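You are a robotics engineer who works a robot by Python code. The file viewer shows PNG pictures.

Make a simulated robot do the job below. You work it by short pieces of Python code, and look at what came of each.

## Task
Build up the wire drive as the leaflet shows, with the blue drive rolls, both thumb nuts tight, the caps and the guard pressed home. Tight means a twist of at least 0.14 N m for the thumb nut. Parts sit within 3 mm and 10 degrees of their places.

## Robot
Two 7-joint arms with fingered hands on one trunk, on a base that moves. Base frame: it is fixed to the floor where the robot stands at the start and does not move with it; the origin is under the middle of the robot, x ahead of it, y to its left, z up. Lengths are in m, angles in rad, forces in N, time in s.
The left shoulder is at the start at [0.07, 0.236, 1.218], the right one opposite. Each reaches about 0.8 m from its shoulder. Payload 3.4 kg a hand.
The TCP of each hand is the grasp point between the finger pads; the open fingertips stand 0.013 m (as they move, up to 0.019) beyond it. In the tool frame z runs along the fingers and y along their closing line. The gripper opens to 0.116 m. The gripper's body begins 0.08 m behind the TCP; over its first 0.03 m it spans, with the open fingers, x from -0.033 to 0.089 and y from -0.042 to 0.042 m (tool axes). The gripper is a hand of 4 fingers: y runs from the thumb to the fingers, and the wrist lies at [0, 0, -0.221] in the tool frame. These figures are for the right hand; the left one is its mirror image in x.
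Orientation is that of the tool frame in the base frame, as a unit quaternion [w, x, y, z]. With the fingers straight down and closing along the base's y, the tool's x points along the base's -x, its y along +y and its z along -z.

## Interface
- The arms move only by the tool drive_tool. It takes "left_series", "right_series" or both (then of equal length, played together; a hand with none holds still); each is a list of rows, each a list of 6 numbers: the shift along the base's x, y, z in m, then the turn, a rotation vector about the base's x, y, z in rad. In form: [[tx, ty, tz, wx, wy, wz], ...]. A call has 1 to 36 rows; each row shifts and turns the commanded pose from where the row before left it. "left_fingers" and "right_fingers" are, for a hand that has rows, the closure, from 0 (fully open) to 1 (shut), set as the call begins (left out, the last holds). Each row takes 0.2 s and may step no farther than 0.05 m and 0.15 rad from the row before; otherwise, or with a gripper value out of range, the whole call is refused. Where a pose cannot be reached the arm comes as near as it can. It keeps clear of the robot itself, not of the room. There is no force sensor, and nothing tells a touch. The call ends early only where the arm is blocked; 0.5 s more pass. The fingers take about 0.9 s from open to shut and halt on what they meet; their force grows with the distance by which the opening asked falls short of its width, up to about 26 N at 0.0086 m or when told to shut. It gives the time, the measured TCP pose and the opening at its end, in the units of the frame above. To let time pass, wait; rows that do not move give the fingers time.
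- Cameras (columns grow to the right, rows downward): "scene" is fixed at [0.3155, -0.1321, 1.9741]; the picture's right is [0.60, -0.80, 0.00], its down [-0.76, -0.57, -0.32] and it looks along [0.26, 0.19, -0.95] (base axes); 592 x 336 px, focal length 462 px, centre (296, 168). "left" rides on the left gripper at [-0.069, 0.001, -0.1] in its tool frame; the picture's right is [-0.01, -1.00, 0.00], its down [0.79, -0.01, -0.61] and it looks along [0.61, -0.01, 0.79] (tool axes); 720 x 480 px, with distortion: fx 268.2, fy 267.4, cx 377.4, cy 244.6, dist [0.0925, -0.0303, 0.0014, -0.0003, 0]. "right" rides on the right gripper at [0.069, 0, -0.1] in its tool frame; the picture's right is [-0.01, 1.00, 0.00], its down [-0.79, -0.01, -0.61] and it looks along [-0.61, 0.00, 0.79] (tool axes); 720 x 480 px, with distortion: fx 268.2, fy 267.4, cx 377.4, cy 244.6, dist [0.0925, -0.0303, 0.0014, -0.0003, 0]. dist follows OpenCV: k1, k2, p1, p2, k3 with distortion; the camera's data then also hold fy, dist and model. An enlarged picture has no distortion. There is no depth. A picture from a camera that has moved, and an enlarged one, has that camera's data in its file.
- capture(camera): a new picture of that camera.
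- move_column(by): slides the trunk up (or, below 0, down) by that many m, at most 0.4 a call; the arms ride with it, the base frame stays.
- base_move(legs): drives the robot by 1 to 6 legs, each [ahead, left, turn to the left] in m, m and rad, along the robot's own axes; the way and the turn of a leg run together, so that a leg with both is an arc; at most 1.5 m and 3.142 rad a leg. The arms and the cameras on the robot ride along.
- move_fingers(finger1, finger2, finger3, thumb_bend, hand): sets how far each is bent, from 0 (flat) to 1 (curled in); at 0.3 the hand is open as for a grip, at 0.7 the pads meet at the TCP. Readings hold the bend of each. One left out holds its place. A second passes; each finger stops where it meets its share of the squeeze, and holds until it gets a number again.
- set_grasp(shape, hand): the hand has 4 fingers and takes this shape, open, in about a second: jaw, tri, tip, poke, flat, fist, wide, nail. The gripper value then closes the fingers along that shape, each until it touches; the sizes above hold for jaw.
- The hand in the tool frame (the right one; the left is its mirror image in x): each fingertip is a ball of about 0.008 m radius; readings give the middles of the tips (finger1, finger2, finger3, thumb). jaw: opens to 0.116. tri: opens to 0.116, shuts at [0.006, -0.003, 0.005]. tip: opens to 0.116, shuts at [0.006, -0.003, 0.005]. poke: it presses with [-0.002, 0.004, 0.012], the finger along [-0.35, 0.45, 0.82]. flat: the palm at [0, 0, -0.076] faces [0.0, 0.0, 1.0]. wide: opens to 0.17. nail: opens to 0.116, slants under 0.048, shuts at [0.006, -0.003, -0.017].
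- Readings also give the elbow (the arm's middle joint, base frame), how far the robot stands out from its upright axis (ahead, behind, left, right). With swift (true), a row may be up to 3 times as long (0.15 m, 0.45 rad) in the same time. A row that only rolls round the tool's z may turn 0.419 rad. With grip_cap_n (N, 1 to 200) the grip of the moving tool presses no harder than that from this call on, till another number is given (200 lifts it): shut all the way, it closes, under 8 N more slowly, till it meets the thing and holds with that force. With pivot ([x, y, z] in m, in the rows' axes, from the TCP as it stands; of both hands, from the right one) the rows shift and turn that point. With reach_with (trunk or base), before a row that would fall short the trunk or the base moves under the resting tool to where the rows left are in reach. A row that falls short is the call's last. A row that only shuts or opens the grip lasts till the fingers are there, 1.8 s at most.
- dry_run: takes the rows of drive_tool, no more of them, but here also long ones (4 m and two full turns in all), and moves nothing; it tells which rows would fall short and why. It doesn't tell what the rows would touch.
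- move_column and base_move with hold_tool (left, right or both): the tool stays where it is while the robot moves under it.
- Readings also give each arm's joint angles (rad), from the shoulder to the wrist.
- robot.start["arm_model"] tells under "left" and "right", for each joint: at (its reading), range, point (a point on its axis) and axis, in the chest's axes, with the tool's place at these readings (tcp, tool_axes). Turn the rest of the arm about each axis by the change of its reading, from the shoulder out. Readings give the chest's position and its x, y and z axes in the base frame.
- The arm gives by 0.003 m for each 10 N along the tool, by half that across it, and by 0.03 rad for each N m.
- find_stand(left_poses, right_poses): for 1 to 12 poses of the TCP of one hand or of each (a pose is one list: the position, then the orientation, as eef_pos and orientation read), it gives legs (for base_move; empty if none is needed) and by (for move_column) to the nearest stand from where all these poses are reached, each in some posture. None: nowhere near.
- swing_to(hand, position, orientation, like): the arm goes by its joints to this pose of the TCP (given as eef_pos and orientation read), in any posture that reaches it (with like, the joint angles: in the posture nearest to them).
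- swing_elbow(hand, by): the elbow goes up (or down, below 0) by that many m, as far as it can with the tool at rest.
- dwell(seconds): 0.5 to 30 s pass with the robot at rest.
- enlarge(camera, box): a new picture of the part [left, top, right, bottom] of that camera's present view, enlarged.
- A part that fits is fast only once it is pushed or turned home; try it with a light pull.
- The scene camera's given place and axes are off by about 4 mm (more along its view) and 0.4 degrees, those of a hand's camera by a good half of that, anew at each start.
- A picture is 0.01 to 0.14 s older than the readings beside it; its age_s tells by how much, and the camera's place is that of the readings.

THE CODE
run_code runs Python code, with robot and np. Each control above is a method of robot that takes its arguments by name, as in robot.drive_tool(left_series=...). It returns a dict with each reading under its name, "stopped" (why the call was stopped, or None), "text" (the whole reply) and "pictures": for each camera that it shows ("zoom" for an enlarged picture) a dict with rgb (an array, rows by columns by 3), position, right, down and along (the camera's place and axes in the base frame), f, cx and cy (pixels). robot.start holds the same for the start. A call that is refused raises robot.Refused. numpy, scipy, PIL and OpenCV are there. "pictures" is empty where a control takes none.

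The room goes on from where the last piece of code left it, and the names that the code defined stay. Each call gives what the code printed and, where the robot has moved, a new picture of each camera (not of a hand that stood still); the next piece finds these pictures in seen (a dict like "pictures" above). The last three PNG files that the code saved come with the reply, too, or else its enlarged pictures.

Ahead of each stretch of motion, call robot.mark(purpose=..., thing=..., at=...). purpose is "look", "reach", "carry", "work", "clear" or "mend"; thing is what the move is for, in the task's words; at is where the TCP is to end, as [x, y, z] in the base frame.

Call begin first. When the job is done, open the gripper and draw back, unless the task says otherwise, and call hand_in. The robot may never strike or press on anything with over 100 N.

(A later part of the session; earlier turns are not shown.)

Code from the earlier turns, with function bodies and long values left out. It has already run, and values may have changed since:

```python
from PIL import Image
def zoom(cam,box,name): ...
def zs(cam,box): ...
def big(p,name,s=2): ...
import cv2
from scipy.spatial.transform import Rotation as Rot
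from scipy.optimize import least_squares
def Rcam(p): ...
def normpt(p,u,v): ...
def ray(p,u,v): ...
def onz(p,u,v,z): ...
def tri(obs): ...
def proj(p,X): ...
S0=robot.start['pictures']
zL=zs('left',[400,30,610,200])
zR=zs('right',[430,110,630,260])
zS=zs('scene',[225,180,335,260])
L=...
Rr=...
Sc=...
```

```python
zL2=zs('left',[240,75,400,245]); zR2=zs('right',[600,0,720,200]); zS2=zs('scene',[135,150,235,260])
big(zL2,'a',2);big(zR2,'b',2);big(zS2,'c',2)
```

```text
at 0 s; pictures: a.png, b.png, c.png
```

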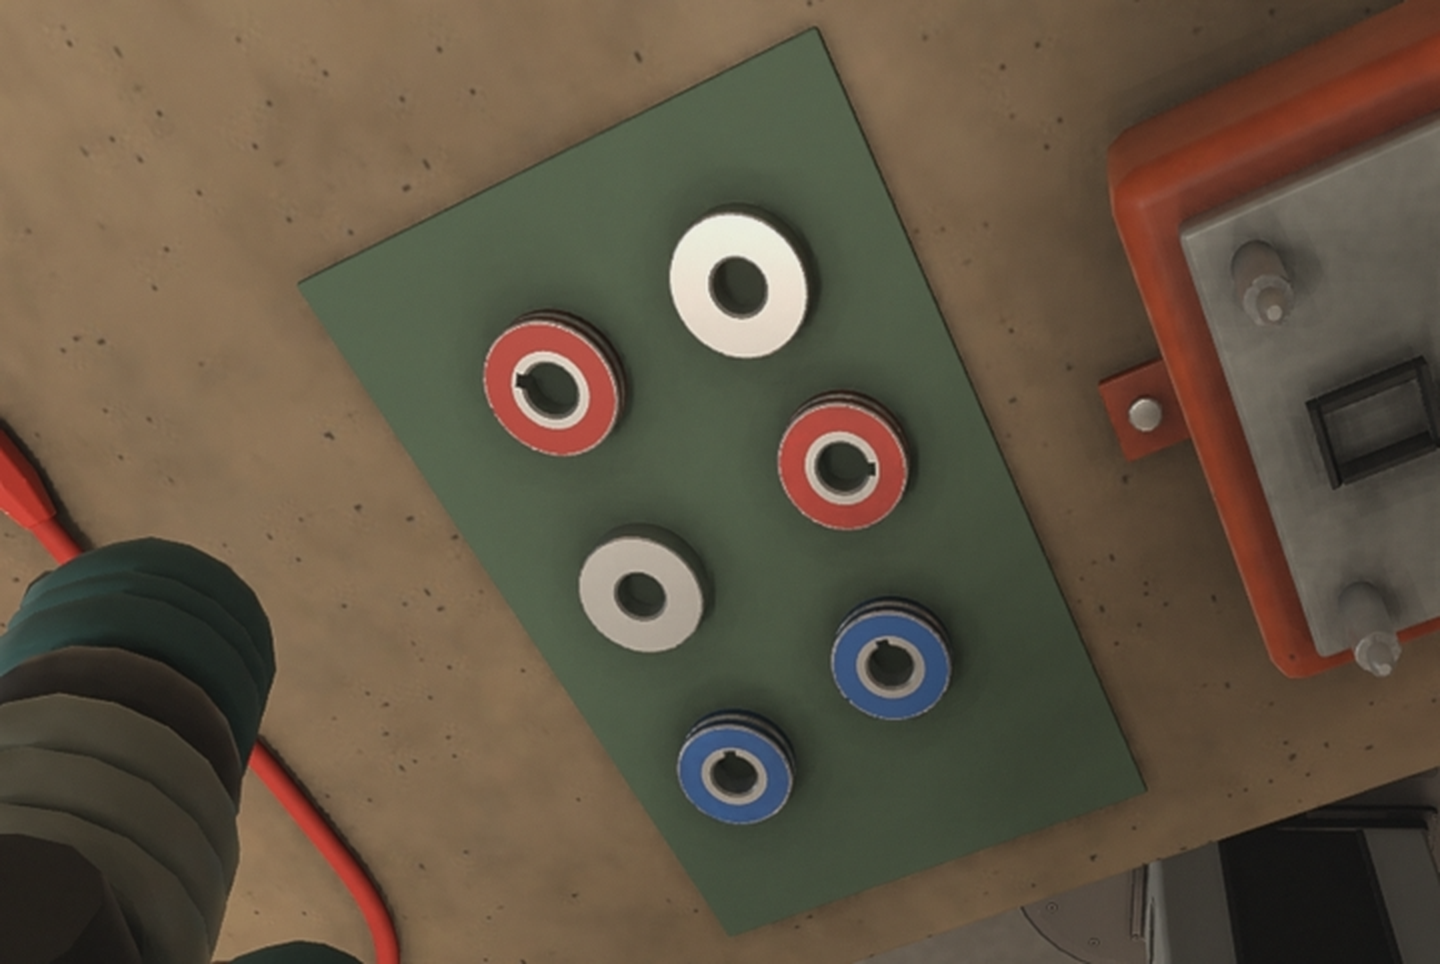

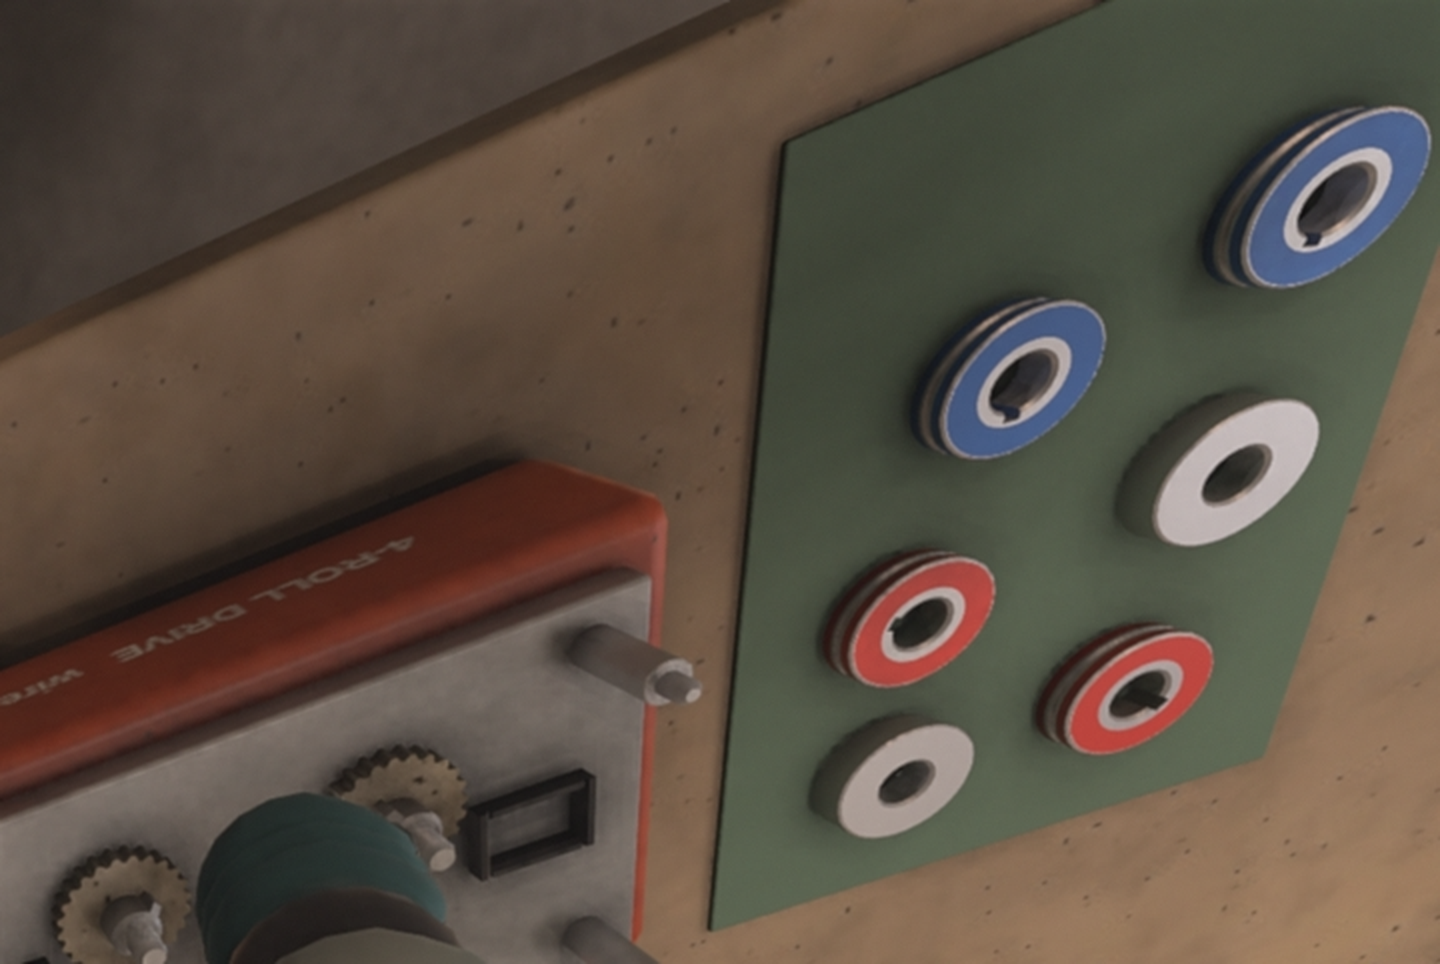

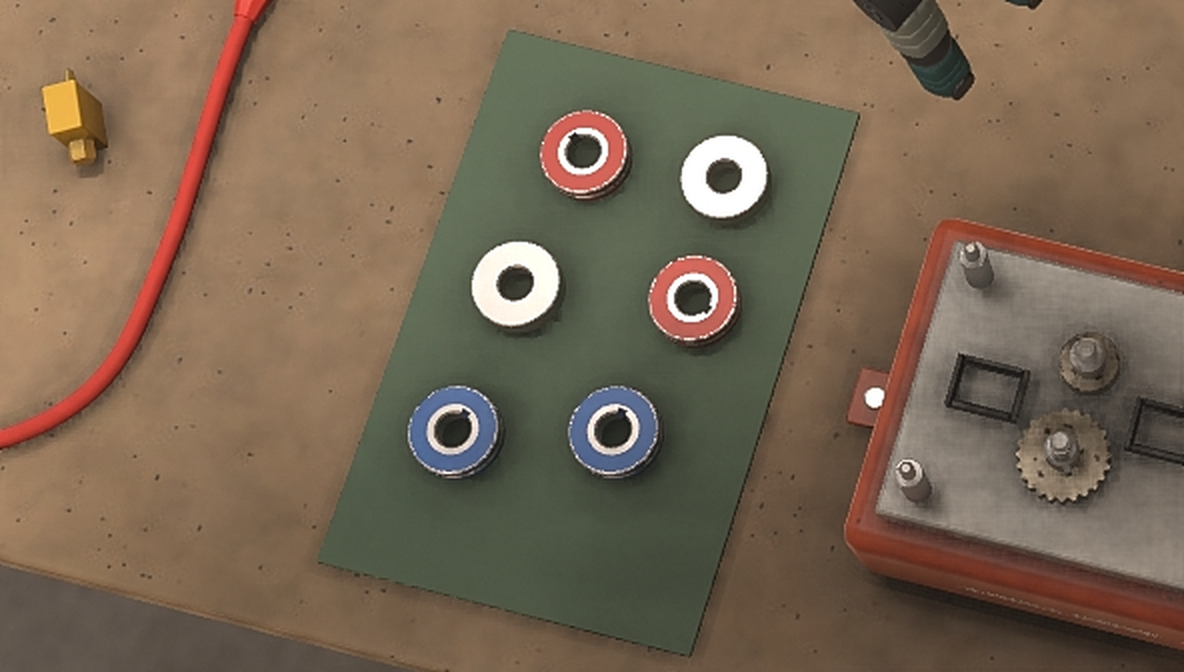

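```python
L2={'mBR':(817,28),'mBL':(299,284),'mFL':(731,936),'mFR':(1145,791),'W1':(739,286),'W2':(641,595),'R1':(552,388),'R2':(843,466),'B1':(890,665),'B2':(735,774)}
R2={'mBR':(713,930),'mBL':(1264,757),'mFR':(787,143),'W1':(906,780),'W2':(1236,473),'R1':(1139,693),'R2':(922,623),'B1':(1024,380),'B2':(1338,198)}
S2={'mBR':(858,113),'mBL':(509,31),'mFL':(318,562),'mFR':(690,655),'W1':(724,176),'W2':(515,283),'R1':(584,151),'R2':(692,298),'B1':(614,429),'B2':(453,429)}
OBS=[]  # (name, cam, pic, u, v)
for cam,z,d in (('left',zL,L),('right',zR,Rr),('scene',zS,Sc),('left',zL2,L2),('right',zR2,R2),('scene',zS2,S2)):
    for k,(u,v) in d.items(): OBS.append((k,cam,{a:b for a,b in z.items() if a!='rgb'},u/2,v/2))
CAL={c:np.zeros(6) for c in ('left','right','scene')}
def corr(p,cam,cal=None):
    c=(cal or CAL)[cam]; R=Rcam(p); R2_=R@Rot.from_rotvec(c[3:]).as_matrix()
    q=dict(p); q['position']=p['position']+R@c[:3]; q['right'],q['down'],q['along']=R2_.T; return q
PT={}
def bundle(verbose=True):
    global CAL,PT
    names=sorted({o[0] for o in OBS if sum(1 for q in OBS if q[0]==o[0])>1})
    X0=[tri([(corr(o[2],o[1]),o[3],o[4]) for o in OBS if o[0]==n])[0] for n in names]
    cams=['left','right','scene']
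    sig={'left':[.0015]*3+[.003]*3,'right':[.0015]*3+[.003]*3,'scene':[.003,.003,.006]+[.005]*3}
    obs=[o for o in OBS if o[0] in names]
    def res(x):
        cal={c:x[6*i:6*i+6] for i,c in enumerate(cams)}; X=x[18:].reshape(-1,3); r=[]
        cache={}
        for n,cam,p,u,v in obs:
            if id(p) not in cache: cache[id(p)]=corr(p,cam,cal)
            q=cache[id(p)]; Xn=X[names.index(n)]
            d=np.linalg.norm(Xn-q['position'])
            r+=list((proj(q,Xn)[0]-[u,v])/q['f']*d/0.0004)
        for c in cams: r+=list(cal[c]/sig[c])
        return np.array(r)
    s=least_squares(res,np.r_[np.concatenate([CAL[c] for c in cams]),np.ravel(X0)],loss='soft_l1',x_scale=0.001)
    CAL={c:s.x[6*i:6*i+6] for i,c in enumerate(cams)}; PT=dict(zip(names,s.x[18:].reshape(-1,3)))
    if verbose:
        print(CAL)
        r=s.fun[:2*len(obs)].reshape(-1,2)*0.4
        for n in names: print(n,PT[n],[round(float(np.linalg.norm(r[i])),2) for i,o in enumerate(obs) if o[0]==n])
bundle()
```

```text
{'left': array([ 0.0018, -0.0001, -0.0008, -0.0019, -0.0036, -0.001 ]), 'right': array([ 0.0005, -0.0011,  0.0003, -0.0005,  0.0015, -0.0029]), 'scene': array([-0.0025, -0.0024, -0.0014, -0.0003,  0.0053, -0.0017])}
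B1 [0.3598 0.2349 0.8292] [0.31, 0.29, 0.42]
B2 [0.3202 0.2876 0.8298] [0.52, 0.12, 0.13]
BL [0.4926 0.1397 0.9286] [0.37, 0.19, 0.21]
BR [ 0.5616 -0.0237  0.9284] [0.31, 0.22, 0.46]
DL [0.4546 0.0672 0.9222] [0.14, 0.15, 0.21]
DR [0.4828 0.0003 0.9219] [0.17, 0.24, 0.29]
FL [0.4109 0.1058 0.9288] [0.5, 0.19, 0.67]
FR [ 0.4798 -0.058   0.9288] [0.07, 0.16, 0.25]
PL [0.4896 0.082  0.9189] [0.19, 0.27]
PR [0.5176 0.015  0.917 ] [0.07, 0.1, 0.19]
R1 [0.4436 0.3247 0.8287] [0.09, 0.15, 0.32]
R2 [0.4224 0.2452 0.829 ] [0.29, 0.09, 0.4]
W1 [0.4709 0.2697 0.8284] [0.12, 0.21, 0.3]
W2 [0.3826 0.3089 0.8291] [0.14, 0.1, 0.29]
cBL [0.4981 0.1566 0.8873] [0.09, 0.11]
cBR [ 0.578  -0.031   0.8881] [0.13, 0.32, 0.25]
cFL [0.3947 0.1127 0.8903] [0.4, 0.45, 0.69]
cFR [ 0.4728 -0.0755  0.8874] [0.04, 0.04]
mBL [0.4678 0.3921 0.8176] [0.37, 0.31, 0.56]
mBR [0.5295 0.2456 0.8167] [0.24, 0.07, 0.24]
mFL [0.2457 0.2991 0.8176] [0.01, 0.01]
mFR [0.3083 0.1523 0.8173] [0.27, 0.13, 0.16]
sL [0.4359 0.1589 0.821 ] [0.02, 0.02]
sR [ 0.535  -0.0772  0.8228] [0.03, 0.03]
at 0 s; pictures: none, as the robot has not moved
```

```python
zR3=zs('right',[295,165,445,290]); zS3=zs('scene',[350,165,470,305]); zL3=zs('left',[630,20,720,130])
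big(zR3,'a',2);big(zS3,'b',2);big(zL3,'c',1.5)
```

```text
at 0 s; pictures: a.png, b.png, c.png
```

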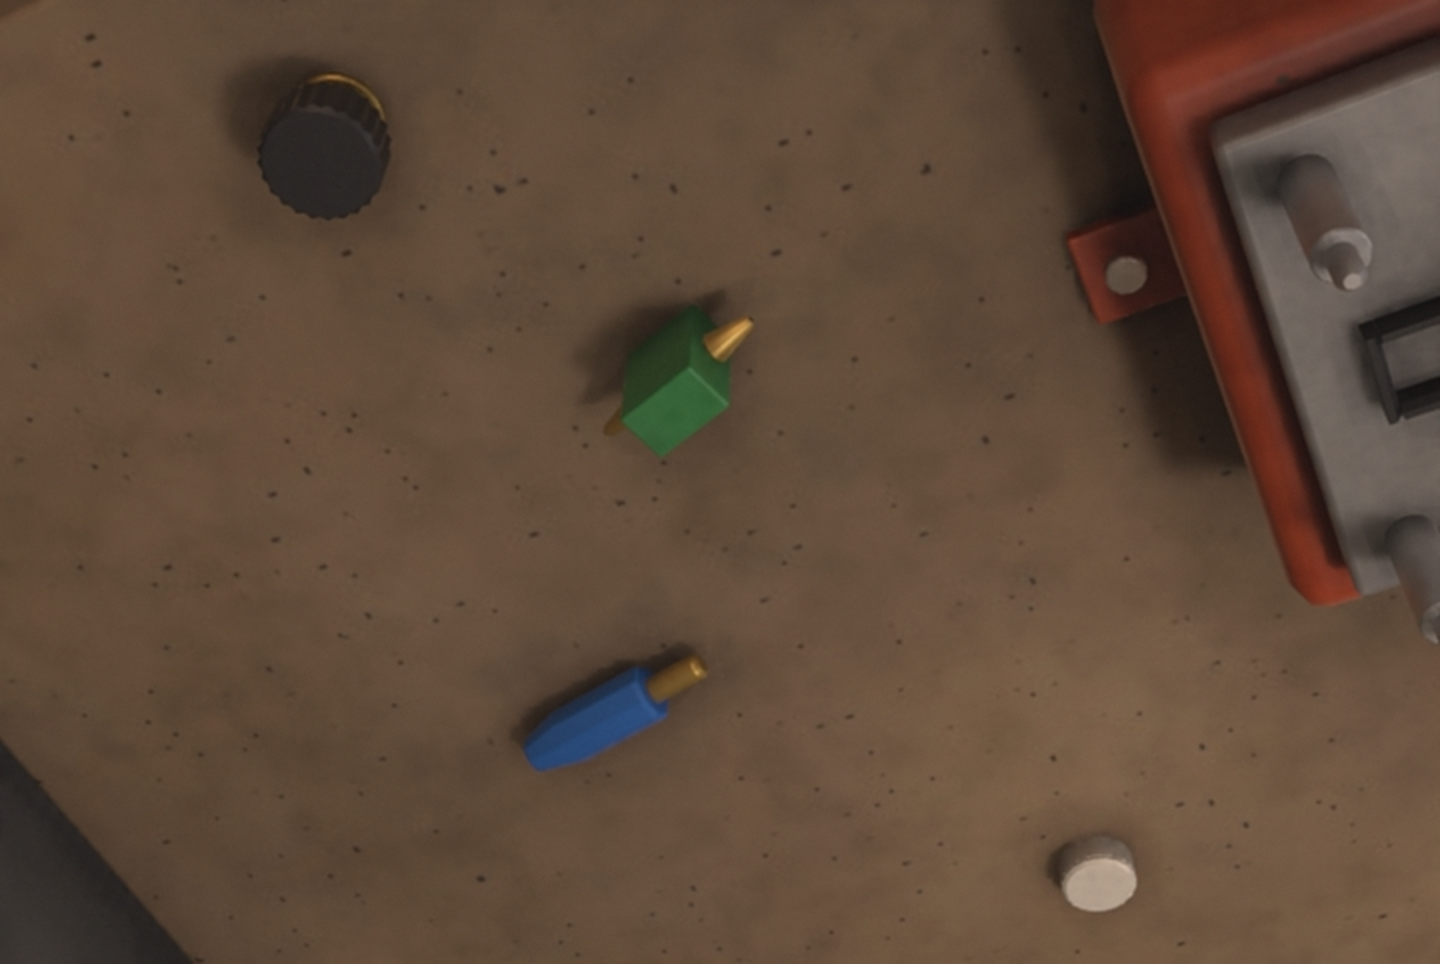

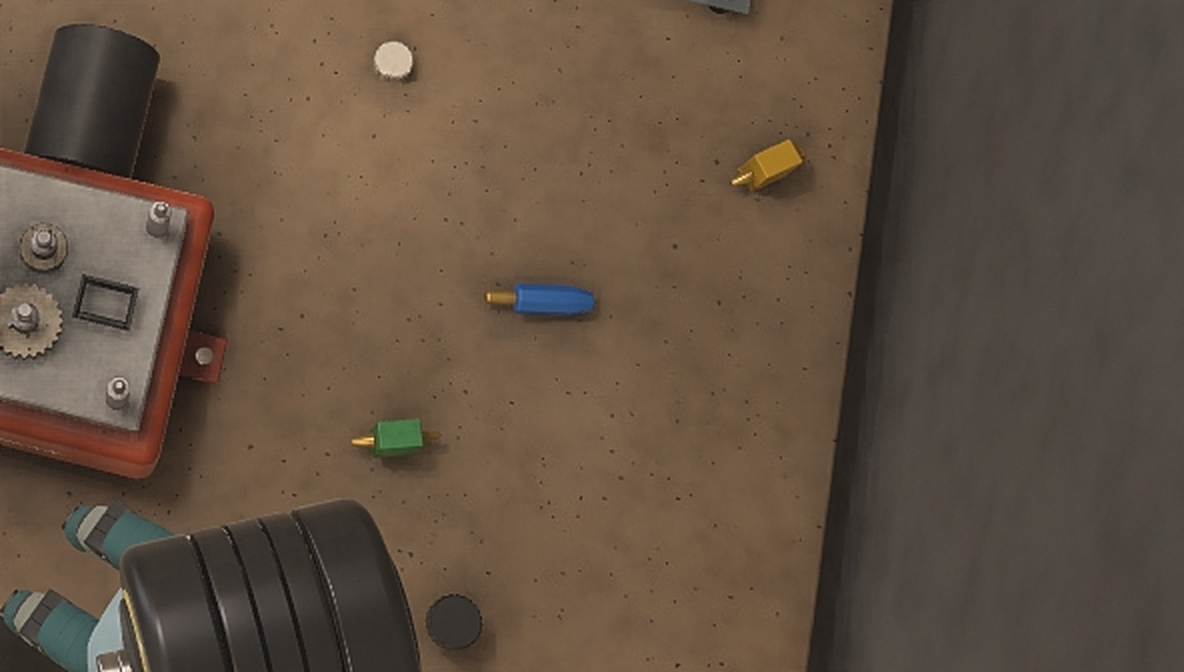

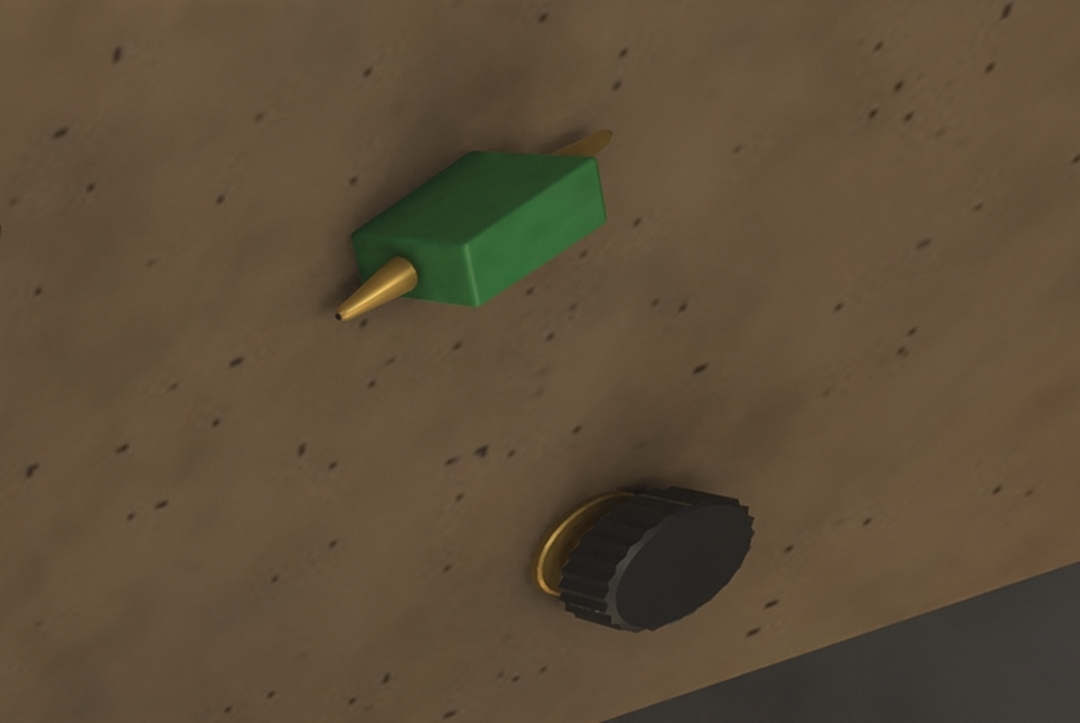

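```python
def addobs(cam,z,d,s=2):
    p={a:b for a,b in z.items() if a!='rgb'}
    for k,(u,v) in d.items(): OBS.append((k,cam,p,u/s,v/s))
addobs('right',zR3,{'g_nn':(689,369),'g_nf':(729,403),'g_of':(661,455),'g_on':(623,420),'g_tip':(751,321),'N2':(325,165),'C1':(1100,881),'sR':(1126,275)})
addobs('left',zL3,{'g_nn':(478,305),'g_nf':(467,243),'g_of':(596,158),'g_on':(605,217),'g_tip':(339,316),'N2':(683,566)},1.5)
addobs('scene',zS3,{'g_nn':(381,451),'g_nf':(379,423),'g_of':(420,419),'g_on':(423,447),'g_tip':(353,442),'N2':(454,621),'C1':(394,59)})
zR4=zs('right',[315,285,440,375]); zS4=zs('scene',[390,85,470,215]); zL4=zs('left',[280,5,350,60])
big(zR4,'a',2);big(zS4,'b',2);big(zL4,'c',1)
```

```text
at 0 s; pictures: a.png, b.png, c.png
```

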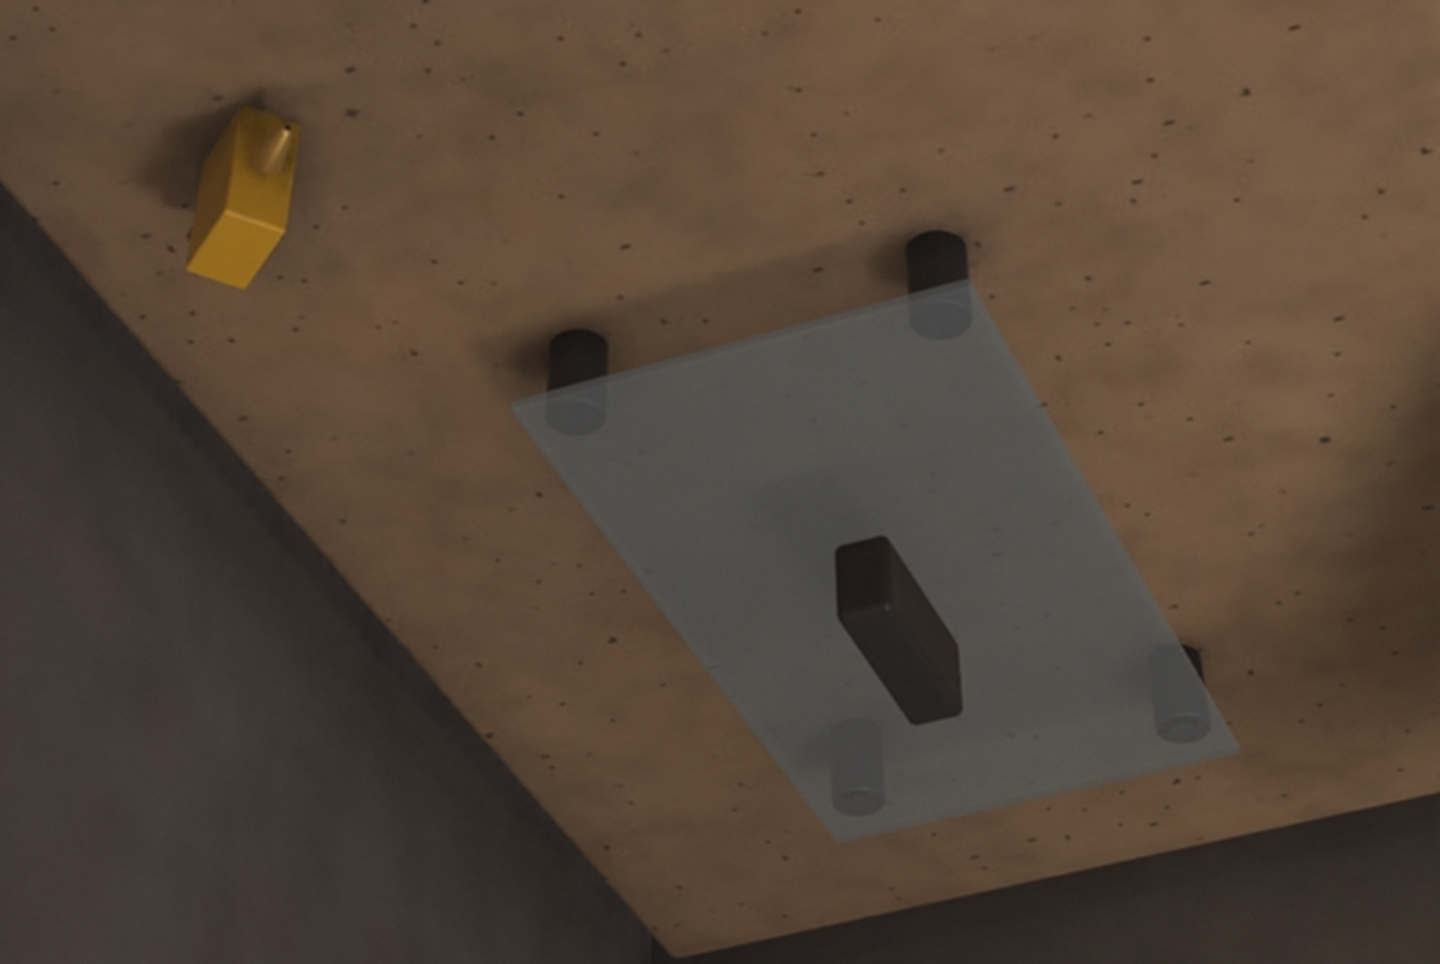

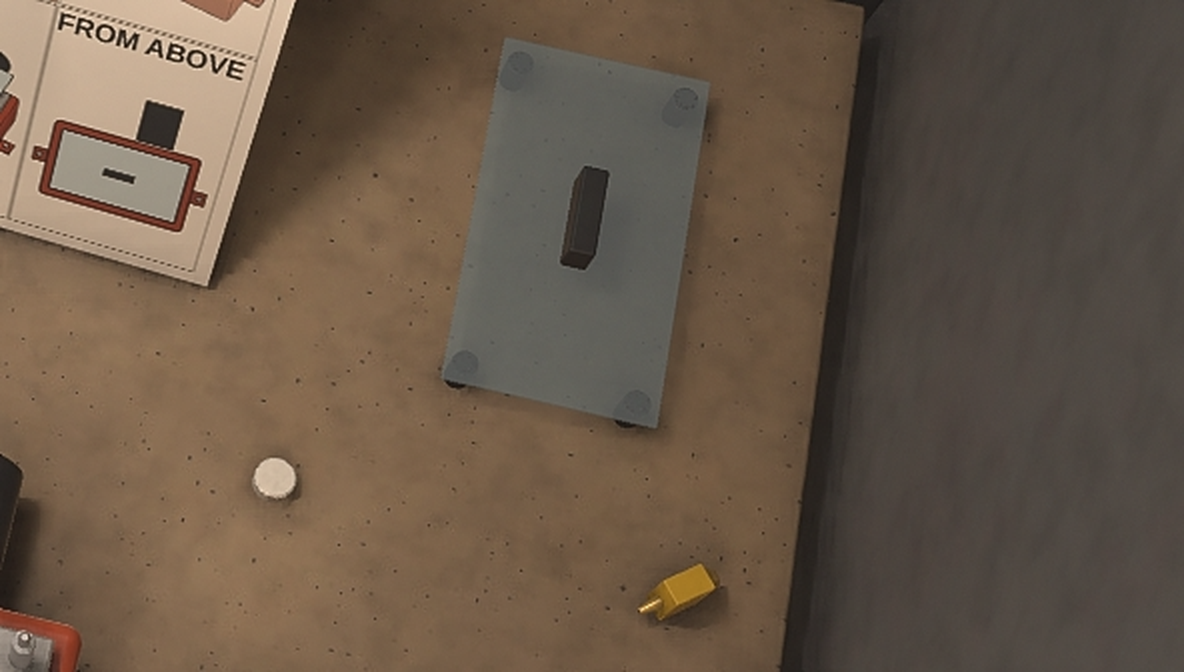

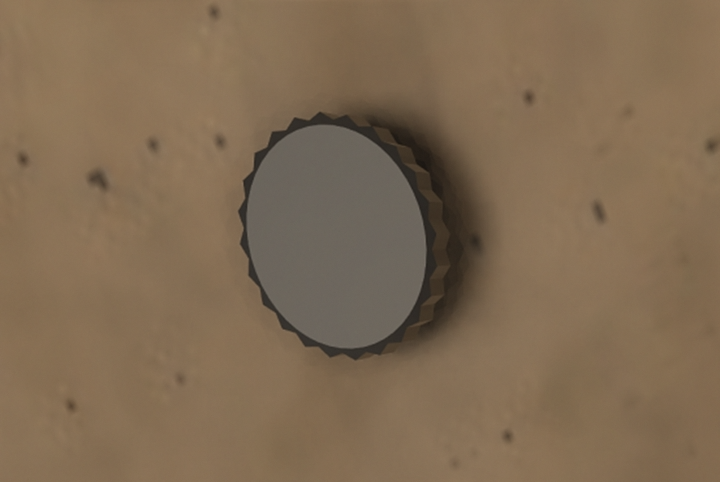

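```python
addobs('right',zR4,{'y2_nr':(225,209),'y2_nl':(284,230),'y2_ol':(244,289),'y2_or':(187,270),'y2_tip':(287,127),'G_nr':(512,408),'G_nl':(972,286),'G_fl':(1239,750),'G_fr':(838,843),'H_nr':(839,616),'H_nl':(889,605),'H_fl':(962,711),'H_fr':(913,725),'T_fr':(675,957)})
addobs('scene',zS4,{'y2_nr':(678,601),'y2_nl':(665,579),'y2_ol':(700,564),'y2_or':(714,587),'y2_tip':(640,609),'G_nr':(657,428),'G_nl':(443,377),'G_fl':(505,38),'G_fr':(709,82),'H_nr':(591,253),'H_nl':(567,247),'H_fl':(584,167),'H_fr':(608,171),'T_fr':(863,7)})
addobs('left',zL4,{'N1':(337,236)},1)
addobs('right',zR,{'N1':(1287,741)},2)
bundle()
sc=corr(S0['scene'],'scene')
for n,(u,v) in {'y1':(99,168),'cap2':(198.5,48.5),'leafBR':(356,139),'tableFR':(450,334),'tableF1':(60,232),'tableBR':(483,86),'coolerfoot':(184,36),'blueplug':(400,227)}.items():
    print(n,onz(sc,u,v,0.816),onz(sc,u,v,0.83))
```

```text
{'left': array([ 0.0016,  0.0002, -0.0009, -0.0018, -0.0036,  0.0003]), 'right': array([ 0.0007, -0.0008,  0.0006,  0.0004,  0.0017, -0.0044]), 'scene': array([-0.002 , -0.0012, -0.0012,  0.0006,  0.0046, -0.0025])}
B1 [0.3594 0.235  0.8286] [0.22, 0.3, 0.49]
B2 [0.3198 0.2878 0.829 ] [0.42, 0.16, 0.2]
BL [0.4923 0.1397 0.9283] [0.33, 0.19, 0.13]
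BR [ 0.5613 -0.0238  0.9287] [0.37, 0.42, 0.49]
C1 [ 0.7305 -0.0656  0.821 ] [0.18, 0.18]
DL [0.4543 0.0671 0.9222] [0.06, 0.08, 0.13]
DR [0.4825 0.0002 0.9221] [0.11, 0.17, 0.18]
FL [0.4107 0.1057 0.9285] [0.75, 0.19, 0.65]
FR [ 0.4794 -0.058   0.9292] [0.07, 0.24, 0.29]
G_fl [ 1.0055 -0.0271  0.8344] [0.09, 0.09]
G_fr [ 1.048  -0.1284  0.8354] [0.07, 0.07]
G_nl [ 0.8209 -0.1046  0.8356] [0.67, 0.5]
G_nr [ 0.8627 -0.2063  0.8359] [0.61, 0.4]
H_fl [ 0.9542 -0.1014  0.8548] [0.12, 0.12]
H_fr [ 0.9595 -0.1128  0.8552] [0.1, 0.1]
H_nl [ 0.9107 -0.1187  0.8547] [1.47, 0.65]
H_nr [ 0.9152 -0.1302  0.8546] [1.34, 0.61]
N1 [0.5803 0.2683 0.836 ] [0.32, 0.27]
N2 [ 0.4989 -0.2535  0.8404] [0.23, 0.25, 0.98]
PL [0.4893 0.082  0.919 ] [0.18, 0.26]
PR [0.5172 0.0149 0.9171] [0.03, 0.07, 0.13]
R1 [0.4432 0.325  0.8277] [0.2, 0.24, 0.39]
R2 [0.422  0.2454 0.8283] [0.33, 0.05, 0.36]
T_fr [ 1.155  -0.173   0.8105] [0.21, 0.2]
W1 [0.4706 0.2699 0.8276] [0.27, 0.3, 0.38]
W2 [0.3821 0.3092 0.8282] [0.14, 0.07, 0.25]
cBL [0.4979 0.1566 0.8872] [0.03, 0.04]
cBR [ 0.5776 -0.0311  0.8884] [0.09, 0.26, 0.47]
cFL [0.3944 0.1126 0.8901] [0.56, 0.57, 0.57]
cFR [ 0.4727 -0.0755  0.8874] [0.06, 0.06]
g_nf [ 0.5562 -0.169   0.8437] [0.59, 0.07, 0.32]
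g_nn [ 0.5461 -0.1772  0.844 ] [0.76, 0.11, 1.46]
g_of [ 0.5699 -0.1845  0.8442] [0.15, 0.1, 0.42]
g_on [ 0.5606 -0.1931  0.8434] [0.38, 0.08, 1.41]
g_tip [ 0.5428 -0.1635  0.8283] [0.72, 0.26, 1.14]
mBL [0.4674 0.3928 0.8164] [0.15, 0.17, 0.52]
mBR [0.5293 0.2459 0.8159] [0.59, 0.19, 0.34]
mFL [0.2453 0.2993 0.817 ] [0.15, 0.14]
mFR [0.308  0.1522 0.8168] [0.48, 0.15, 0.07]
sL [0.4357 0.1589 0.821 ] [0.06, 0.06]
sR [ 0.5349 -0.0771  0.8226] [0.1, 0.14, 0.18]
y2_nl [ 0.7942 -0.25    0.8422] [0.01, 0.01]
y2_nr [ 0.7887 -0.2613  0.8413] [0.63, 0.4]
y2_ol [ 0.81   -0.2596  0.8449] [0.05, 0.04]
y2_or [ 0.8041 -0.2711  0.8446] [0.02, 0.02]
y2_tip [ 0.78   -0.2498  0.8264] [0.16, 0.14]
y1 [0.3246 0.5215 0.816 ] [0.3245 0.5136 0.83  ]
cap2 [0.7623 0.5512 0.816 ] [0.7569 0.543  0.83  ]
leafBR [0.8024 0.0232 0.816 ] [0.7965 0.0213 0.83  ]
tableFR [ 0.5236 -0.4368  0.816 ] [ 0.5211 -0.4331  0.83  ]
tableF1 [0.1427 0.4788 0.816 ] [0.1448 0.4715 0.83  ]
tableBR [ 1.153  -0.1734  0.816 ] [ 1.1429 -0.1728  0.83  ]
coolerfoot [0.7691 0.6131 0.816 ] [0.7636 0.6041 0.83  ]
blueplug [ 0.6695 -0.2034  0.816 ] [ 0.6652 -0.2025  0.83  ]
at 0 s; pictures: none, as the robot has not moved
```

```python
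big(zs('scene',[0,200,460,336]),'a',2)
big(zs('left',[250,170,720,420]),'b',2)
big(zs('right',[150,0,620,200]),'c',2)
U=np.array([0.386,-0.9225,0]);U/=np.linalg.norm(U);V=np.array([-U[1],U[0],0]);Z=np.array([0,0,1.])
def Rdown(yaw):  # tool pointing down; yaw=0: tool y along base +y
    return Rot.from_euler('z',yaw)*Rot.from_quat([0,1,0,0])
def q_of(R):
    x,y,z,w=R.as_quat(); return [float(w),float(x),float(y),float(z)]
def R_of(q): return Rot.from_quat([q[1],q[2],q[3],q[0]])
def pose(p,R): return [float(a) for a in p]+q_of(R)
for n,h,p in (('guard','right',[0.935,-0.115,0.85]),('y2','right',[0.80,-0.26,0.835]),('c1','right',[0.73,-0.066,0.825]),('c2','left',[0.76,0.55,0.825]),('y1','left',[0.325,0.51,0.835]),('B2','left',[0.32,0.288,0.825])):
    try:
        r=robot.find_stand(**{h+'_poses':[pose(p,Rdown(0.4))]}); print(n,r['text'])
    except Exception as e: print(n,e)
```

```text
guard legs: [[0.375, -0.075, 0.0], [0.0, 0.0, 0.262]]
by: -0.1
y2 legs: [[0.3, 0.0, 0.0]]
by: 0.0
c1 legs: [[0.225, 0.075, 0.0]]
by: -0.1
c2 legs: [[0.3, 0.075, 0.0]]
by: -0.1
y1 legs: []
by: 0.0
B2 legs: []
by: 0.0
at 0 s; pictures: scene, a.png, b.png, c.png
```

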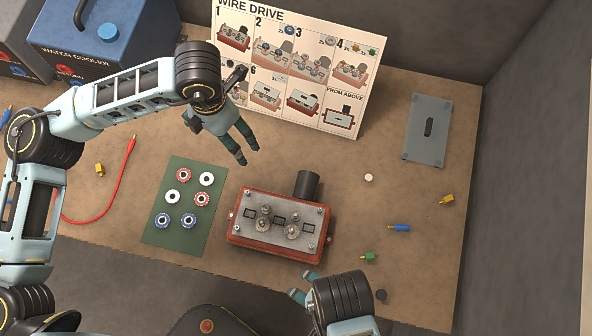

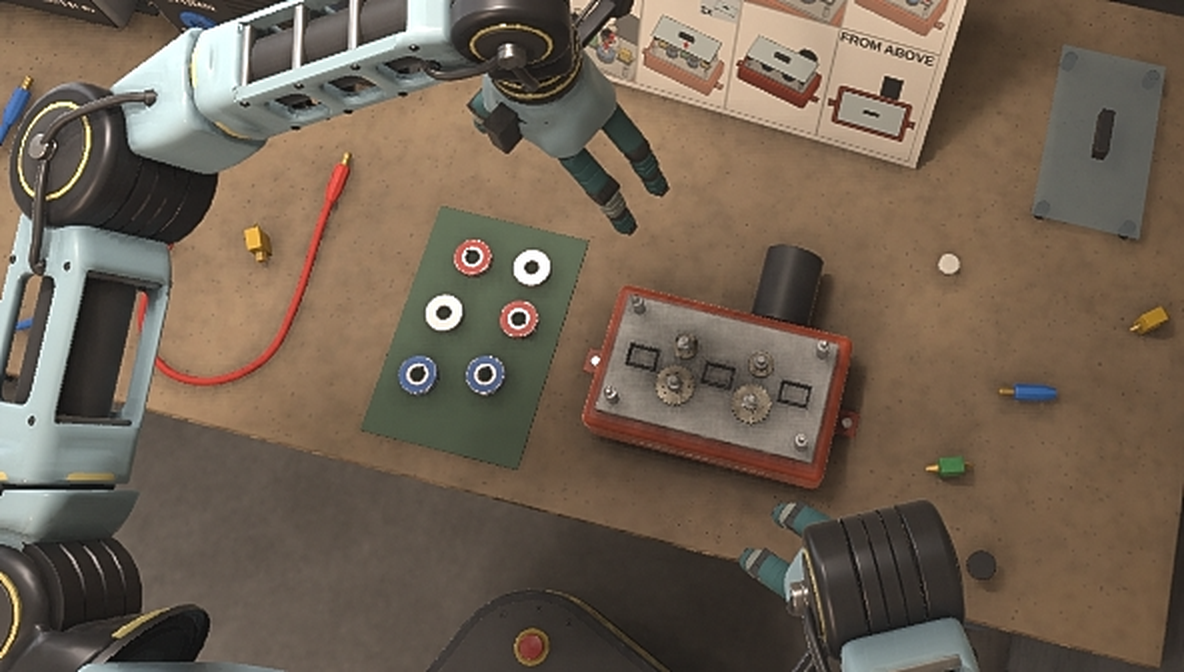

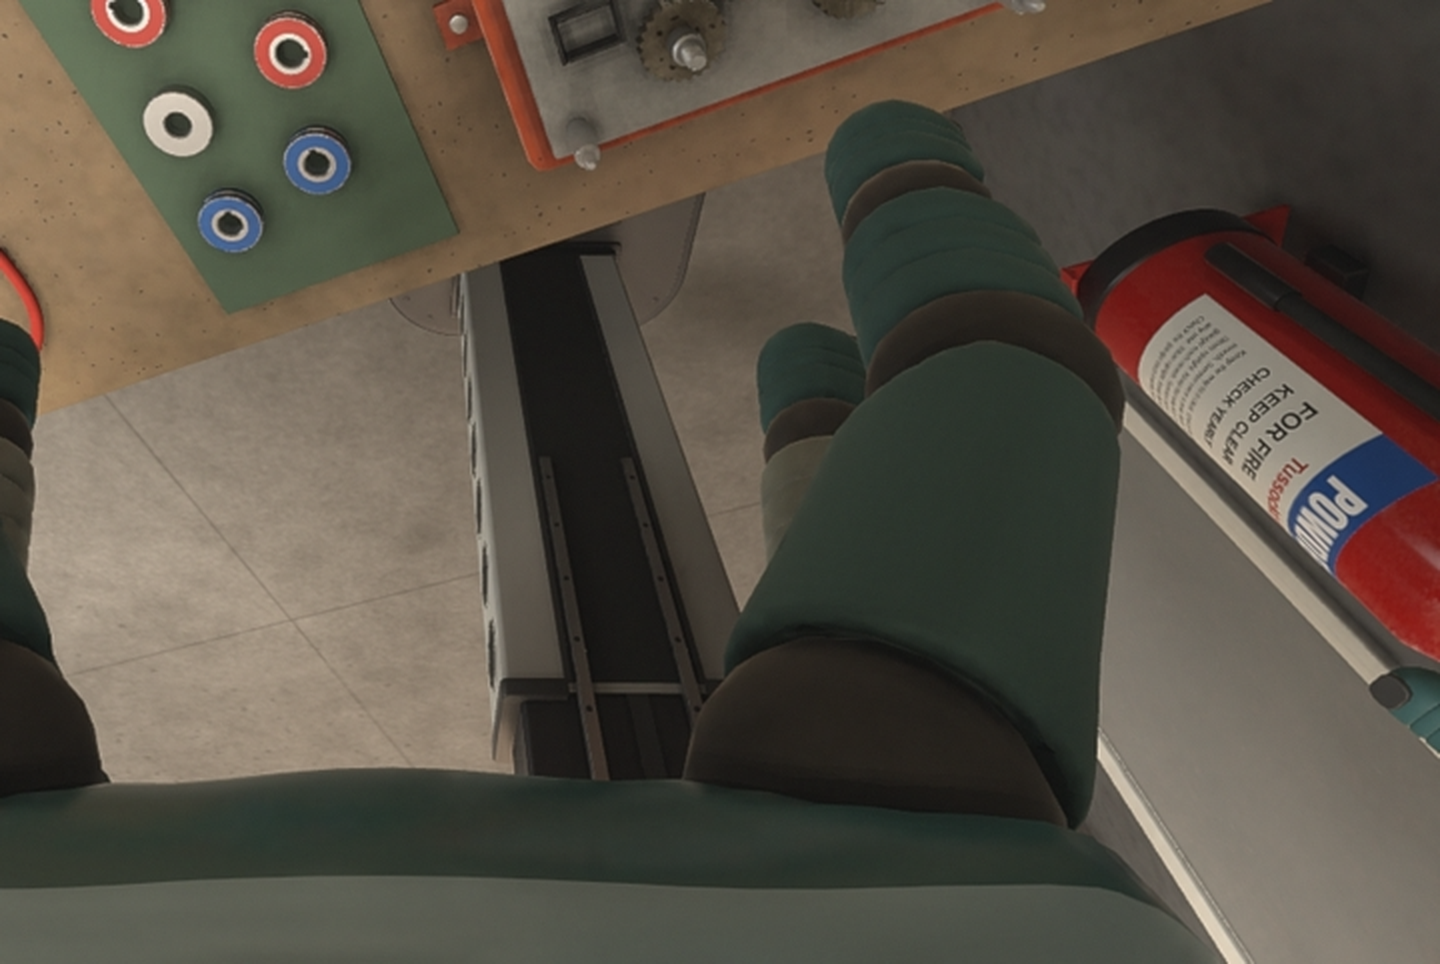

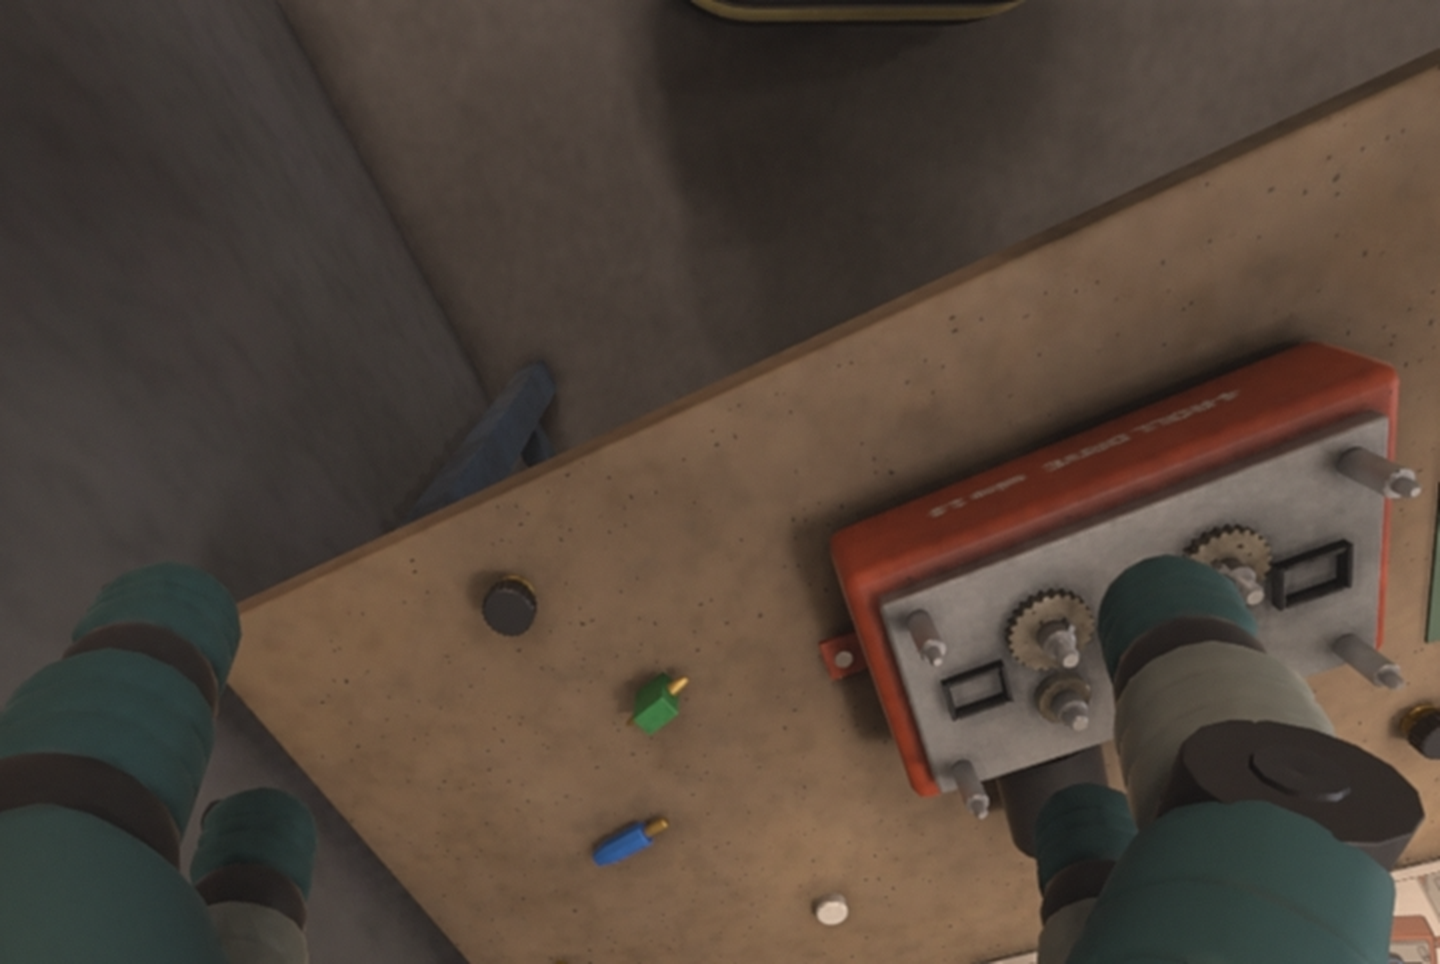

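```python
from PIL import ImageDraw
def zat(cam,X,rad_m,ref=None):
    """enlarge cam around world point X"""
    ref=ref or robot.capture(camera=cam)['pictures'][cam]
    q=corr(ref,cam); c=proj(q,X)[0]; d=np.linalg.norm(np.array(X)-q['position']); r=max(rad_m/d*q['f']*1.15,12)
    H,W=ref['rgb'].shape[:2]
    box=[max(0,c[0]-r*W/H),max(0,c[1]-r),min(W,c[0]+r*W/H),min(H,c[1]+r)]
    return zs(cam,[int(round(b)) for b in box])
def ortho(p,cam,C,half,ppm=12,ax=None,grid=5,marks=()):
    """top view of the plane z=C[2]; picture right=ax[0], up=ax[1]; half in mm"""
    a,b=ax or (U,V); q=corr(p,cam); n=int(2*half*ppm)
    g=(np.arange(n)+.5)/ppm-half; gx,gy=np.meshgrid(g,-g)
    X=np.array(C)+(gx.reshape(-1,1)*a+gy.reshape(-1,1)*b)/1000
    uv=(proj(q,X)-0.5).reshape(n,n,2).astype(np.float32)
    im=cv2.remap(p['rgb'],uv[...,0],uv[...,1],cv2.INTER_CUBIC)
    im=np.clip(255*(im/255.)**0.8,0,255).astype(np.uint8)
    I=Image.fromarray(im); D=ImageDraw.Draw(I)
    if grid:
        for i in range(-int(half//grid),int(half//grid)+1):
            for j in range(-int(half//grid),int(half//grid)+1):
                x=(half+i*grid)*ppm;y=(half+j*grid)*ppm; s=6 if i==j==0 else 1
                D.line([x-s,y,x+s,y],fill=(255,255,0));D.line([x,y-s,x,y+s],fill=(255,255,0))
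    for r in marks:
        D.ellipse([(half-r)*ppm,(half-r)*ppm,(half+r)*ppm,(half+r)*ppm],outline=(0,255,0))
    return I
def sheet(ims,name,cols=3):
    w=max(i.width for i in ims);h=max(i.height for i in ims);rows=(len(ims)+cols-1)//cols
    S=Image.new('RGB',(w*min(cols,len(ims)),h*rows))
    for k,i in enumerate(ims): S.paste(i,((k%cols)*w,(k//cols)*h))
    S.save(name+'.png')
ims=[]
for n in ('DL','DR'):
    C=PT[n].copy();C[2]=0.905
    for cam in ('left','right','scene'):
        ims.append(ortho(zat(cam,C,0.03,S0[cam]),cam,C,22,10))
sheet(ims,'a')
ims=[]
for n in ('B1','B2'):
    C=PT[n].copy()
    for cam in ('left','right','scene'):
        ims.append(ortho(zat(cam,C,0.03,S0[cam]),cam,C,22,10,marks=(7,18)))
sheet(ims,'b')
```

```text
Traceback (most recent call last):
  File "code14", line 41, in <module>
    ims.append(ortho(zat(cam,C,0.03,S0[cam]),cam,C,22,10,marks=(7,18)))
                     ~~~^^^^^^^^^^^^^^^^^^^^
  File "code14", line 8, in zat
    return zs(cam,[int(round(b)) for b in box])
  File "code2", line 2, in zs
    return robot.enlarge(camera=cam,box=box)['pictures']['zoom']
           ~~~~~~~~~~~~~^^^^^^^^^^^^^^^^^^^^
Refused: 724 is not a number from 0 to 720
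at 0 s; pictures: a.png
```

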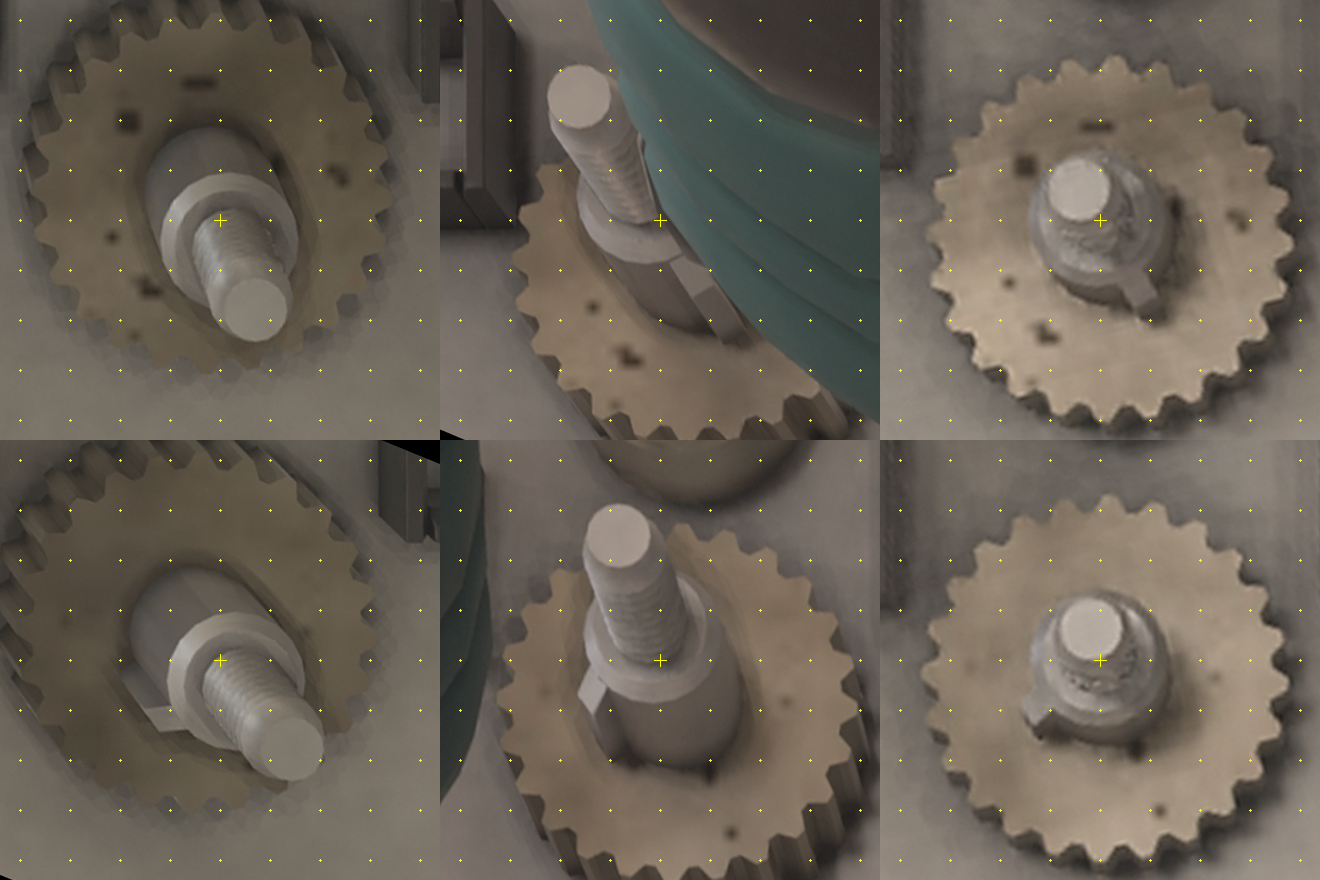

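```python
def zat(cam,X,rad_m,ref=None):
    ref=ref or robot.capture(camera=cam)['pictures'][cam]
    q=corr(ref,cam); c=proj(q,X)[0]; d=np.linalg.norm(np.array(X)-q['position']); r=max(rad_m/d*q['f']*1.15,12)
    H,W=ref['rgb'].shape[:2]
    box=[np.clip(c[0]-r*W/H,0,W-20),np.clip(c[1]-r,0,H-20),np.clip(c[0]+r*W/H,20,W),np.clip(c[1]+r,20,H)]
    return zs(cam,[int(round(b)) for b in box])
ims=[]
for n in ('B1','B2'):
    C=PT[n].copy()
    for cam in ('left','scene'):
        ims.append(ortho(zat(cam,C,0.03,S0[cam]),cam,C,22,10,marks=(7,18)))
sheet(ims,'b',2)
# arm model
AM=robot.start['arm_model']
def fk(h,q,full=False):
    m=AM[h]; R=np.eye(3); t=np.zeros(3); pts=[]; axs=[]
    for i in range(7):
        p=np.array(m['point'][i]); a=np.array(m['axis'][i]); a=a/np.linalg.norm(a)
        pts.append(R@p+t); axs.append(R@a)
        Ri=Rot.from_rotvec(a*(q[i]-m['at'][i])).as_matrix()
        t=R@(p-Ri@p)+t; R=R@Ri
    P=R@np.array(m['tcp'])+t; Rt=R@np.array(m['tool_axes']).T
    return (P,Rt,np.array(pts),np.array(axs)) if full else (P,Rt)
st=robot.start
for h in ('left','right'):
    P,Rt,pts,_=fk(h,st[h+'_joint angles'],True); C=np.array(st['chest axes']).T
    print(C@P+st['chest position'],st[h+'_eef_pos'],C@pts[3]+st['chest position'],st[h+'_elbow'])
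# column front face
zc=zs('left',[250,170,720,420]); q=corr(zc,'left')
for (u,v) in ((640,688),(587,458),(558,247)):
    o,d=ray(q,u/2,v/2); print(o+d*(-0.002-o[1])/d[1])
```

```text
[0.5084 0.1876 1.1723] [0.5115, 0.1869, 1.1695] [0.3021 0.3737 1.2679] [0.3027, 0.3729, 1.2659]
[ 0.3756 -0.1586  1.1514] [0.3801, -0.1585, 1.1498] [ 0.1674 -0.3723  1.4376] [0.1664, -0.3714, 1.4358]
[-0.0508 -0.002   0.9035]
[-0.0526 -0.002   0.6551]
[ 0.0246 -0.002   0.3798]
at 0 s; pictures: b.png
```

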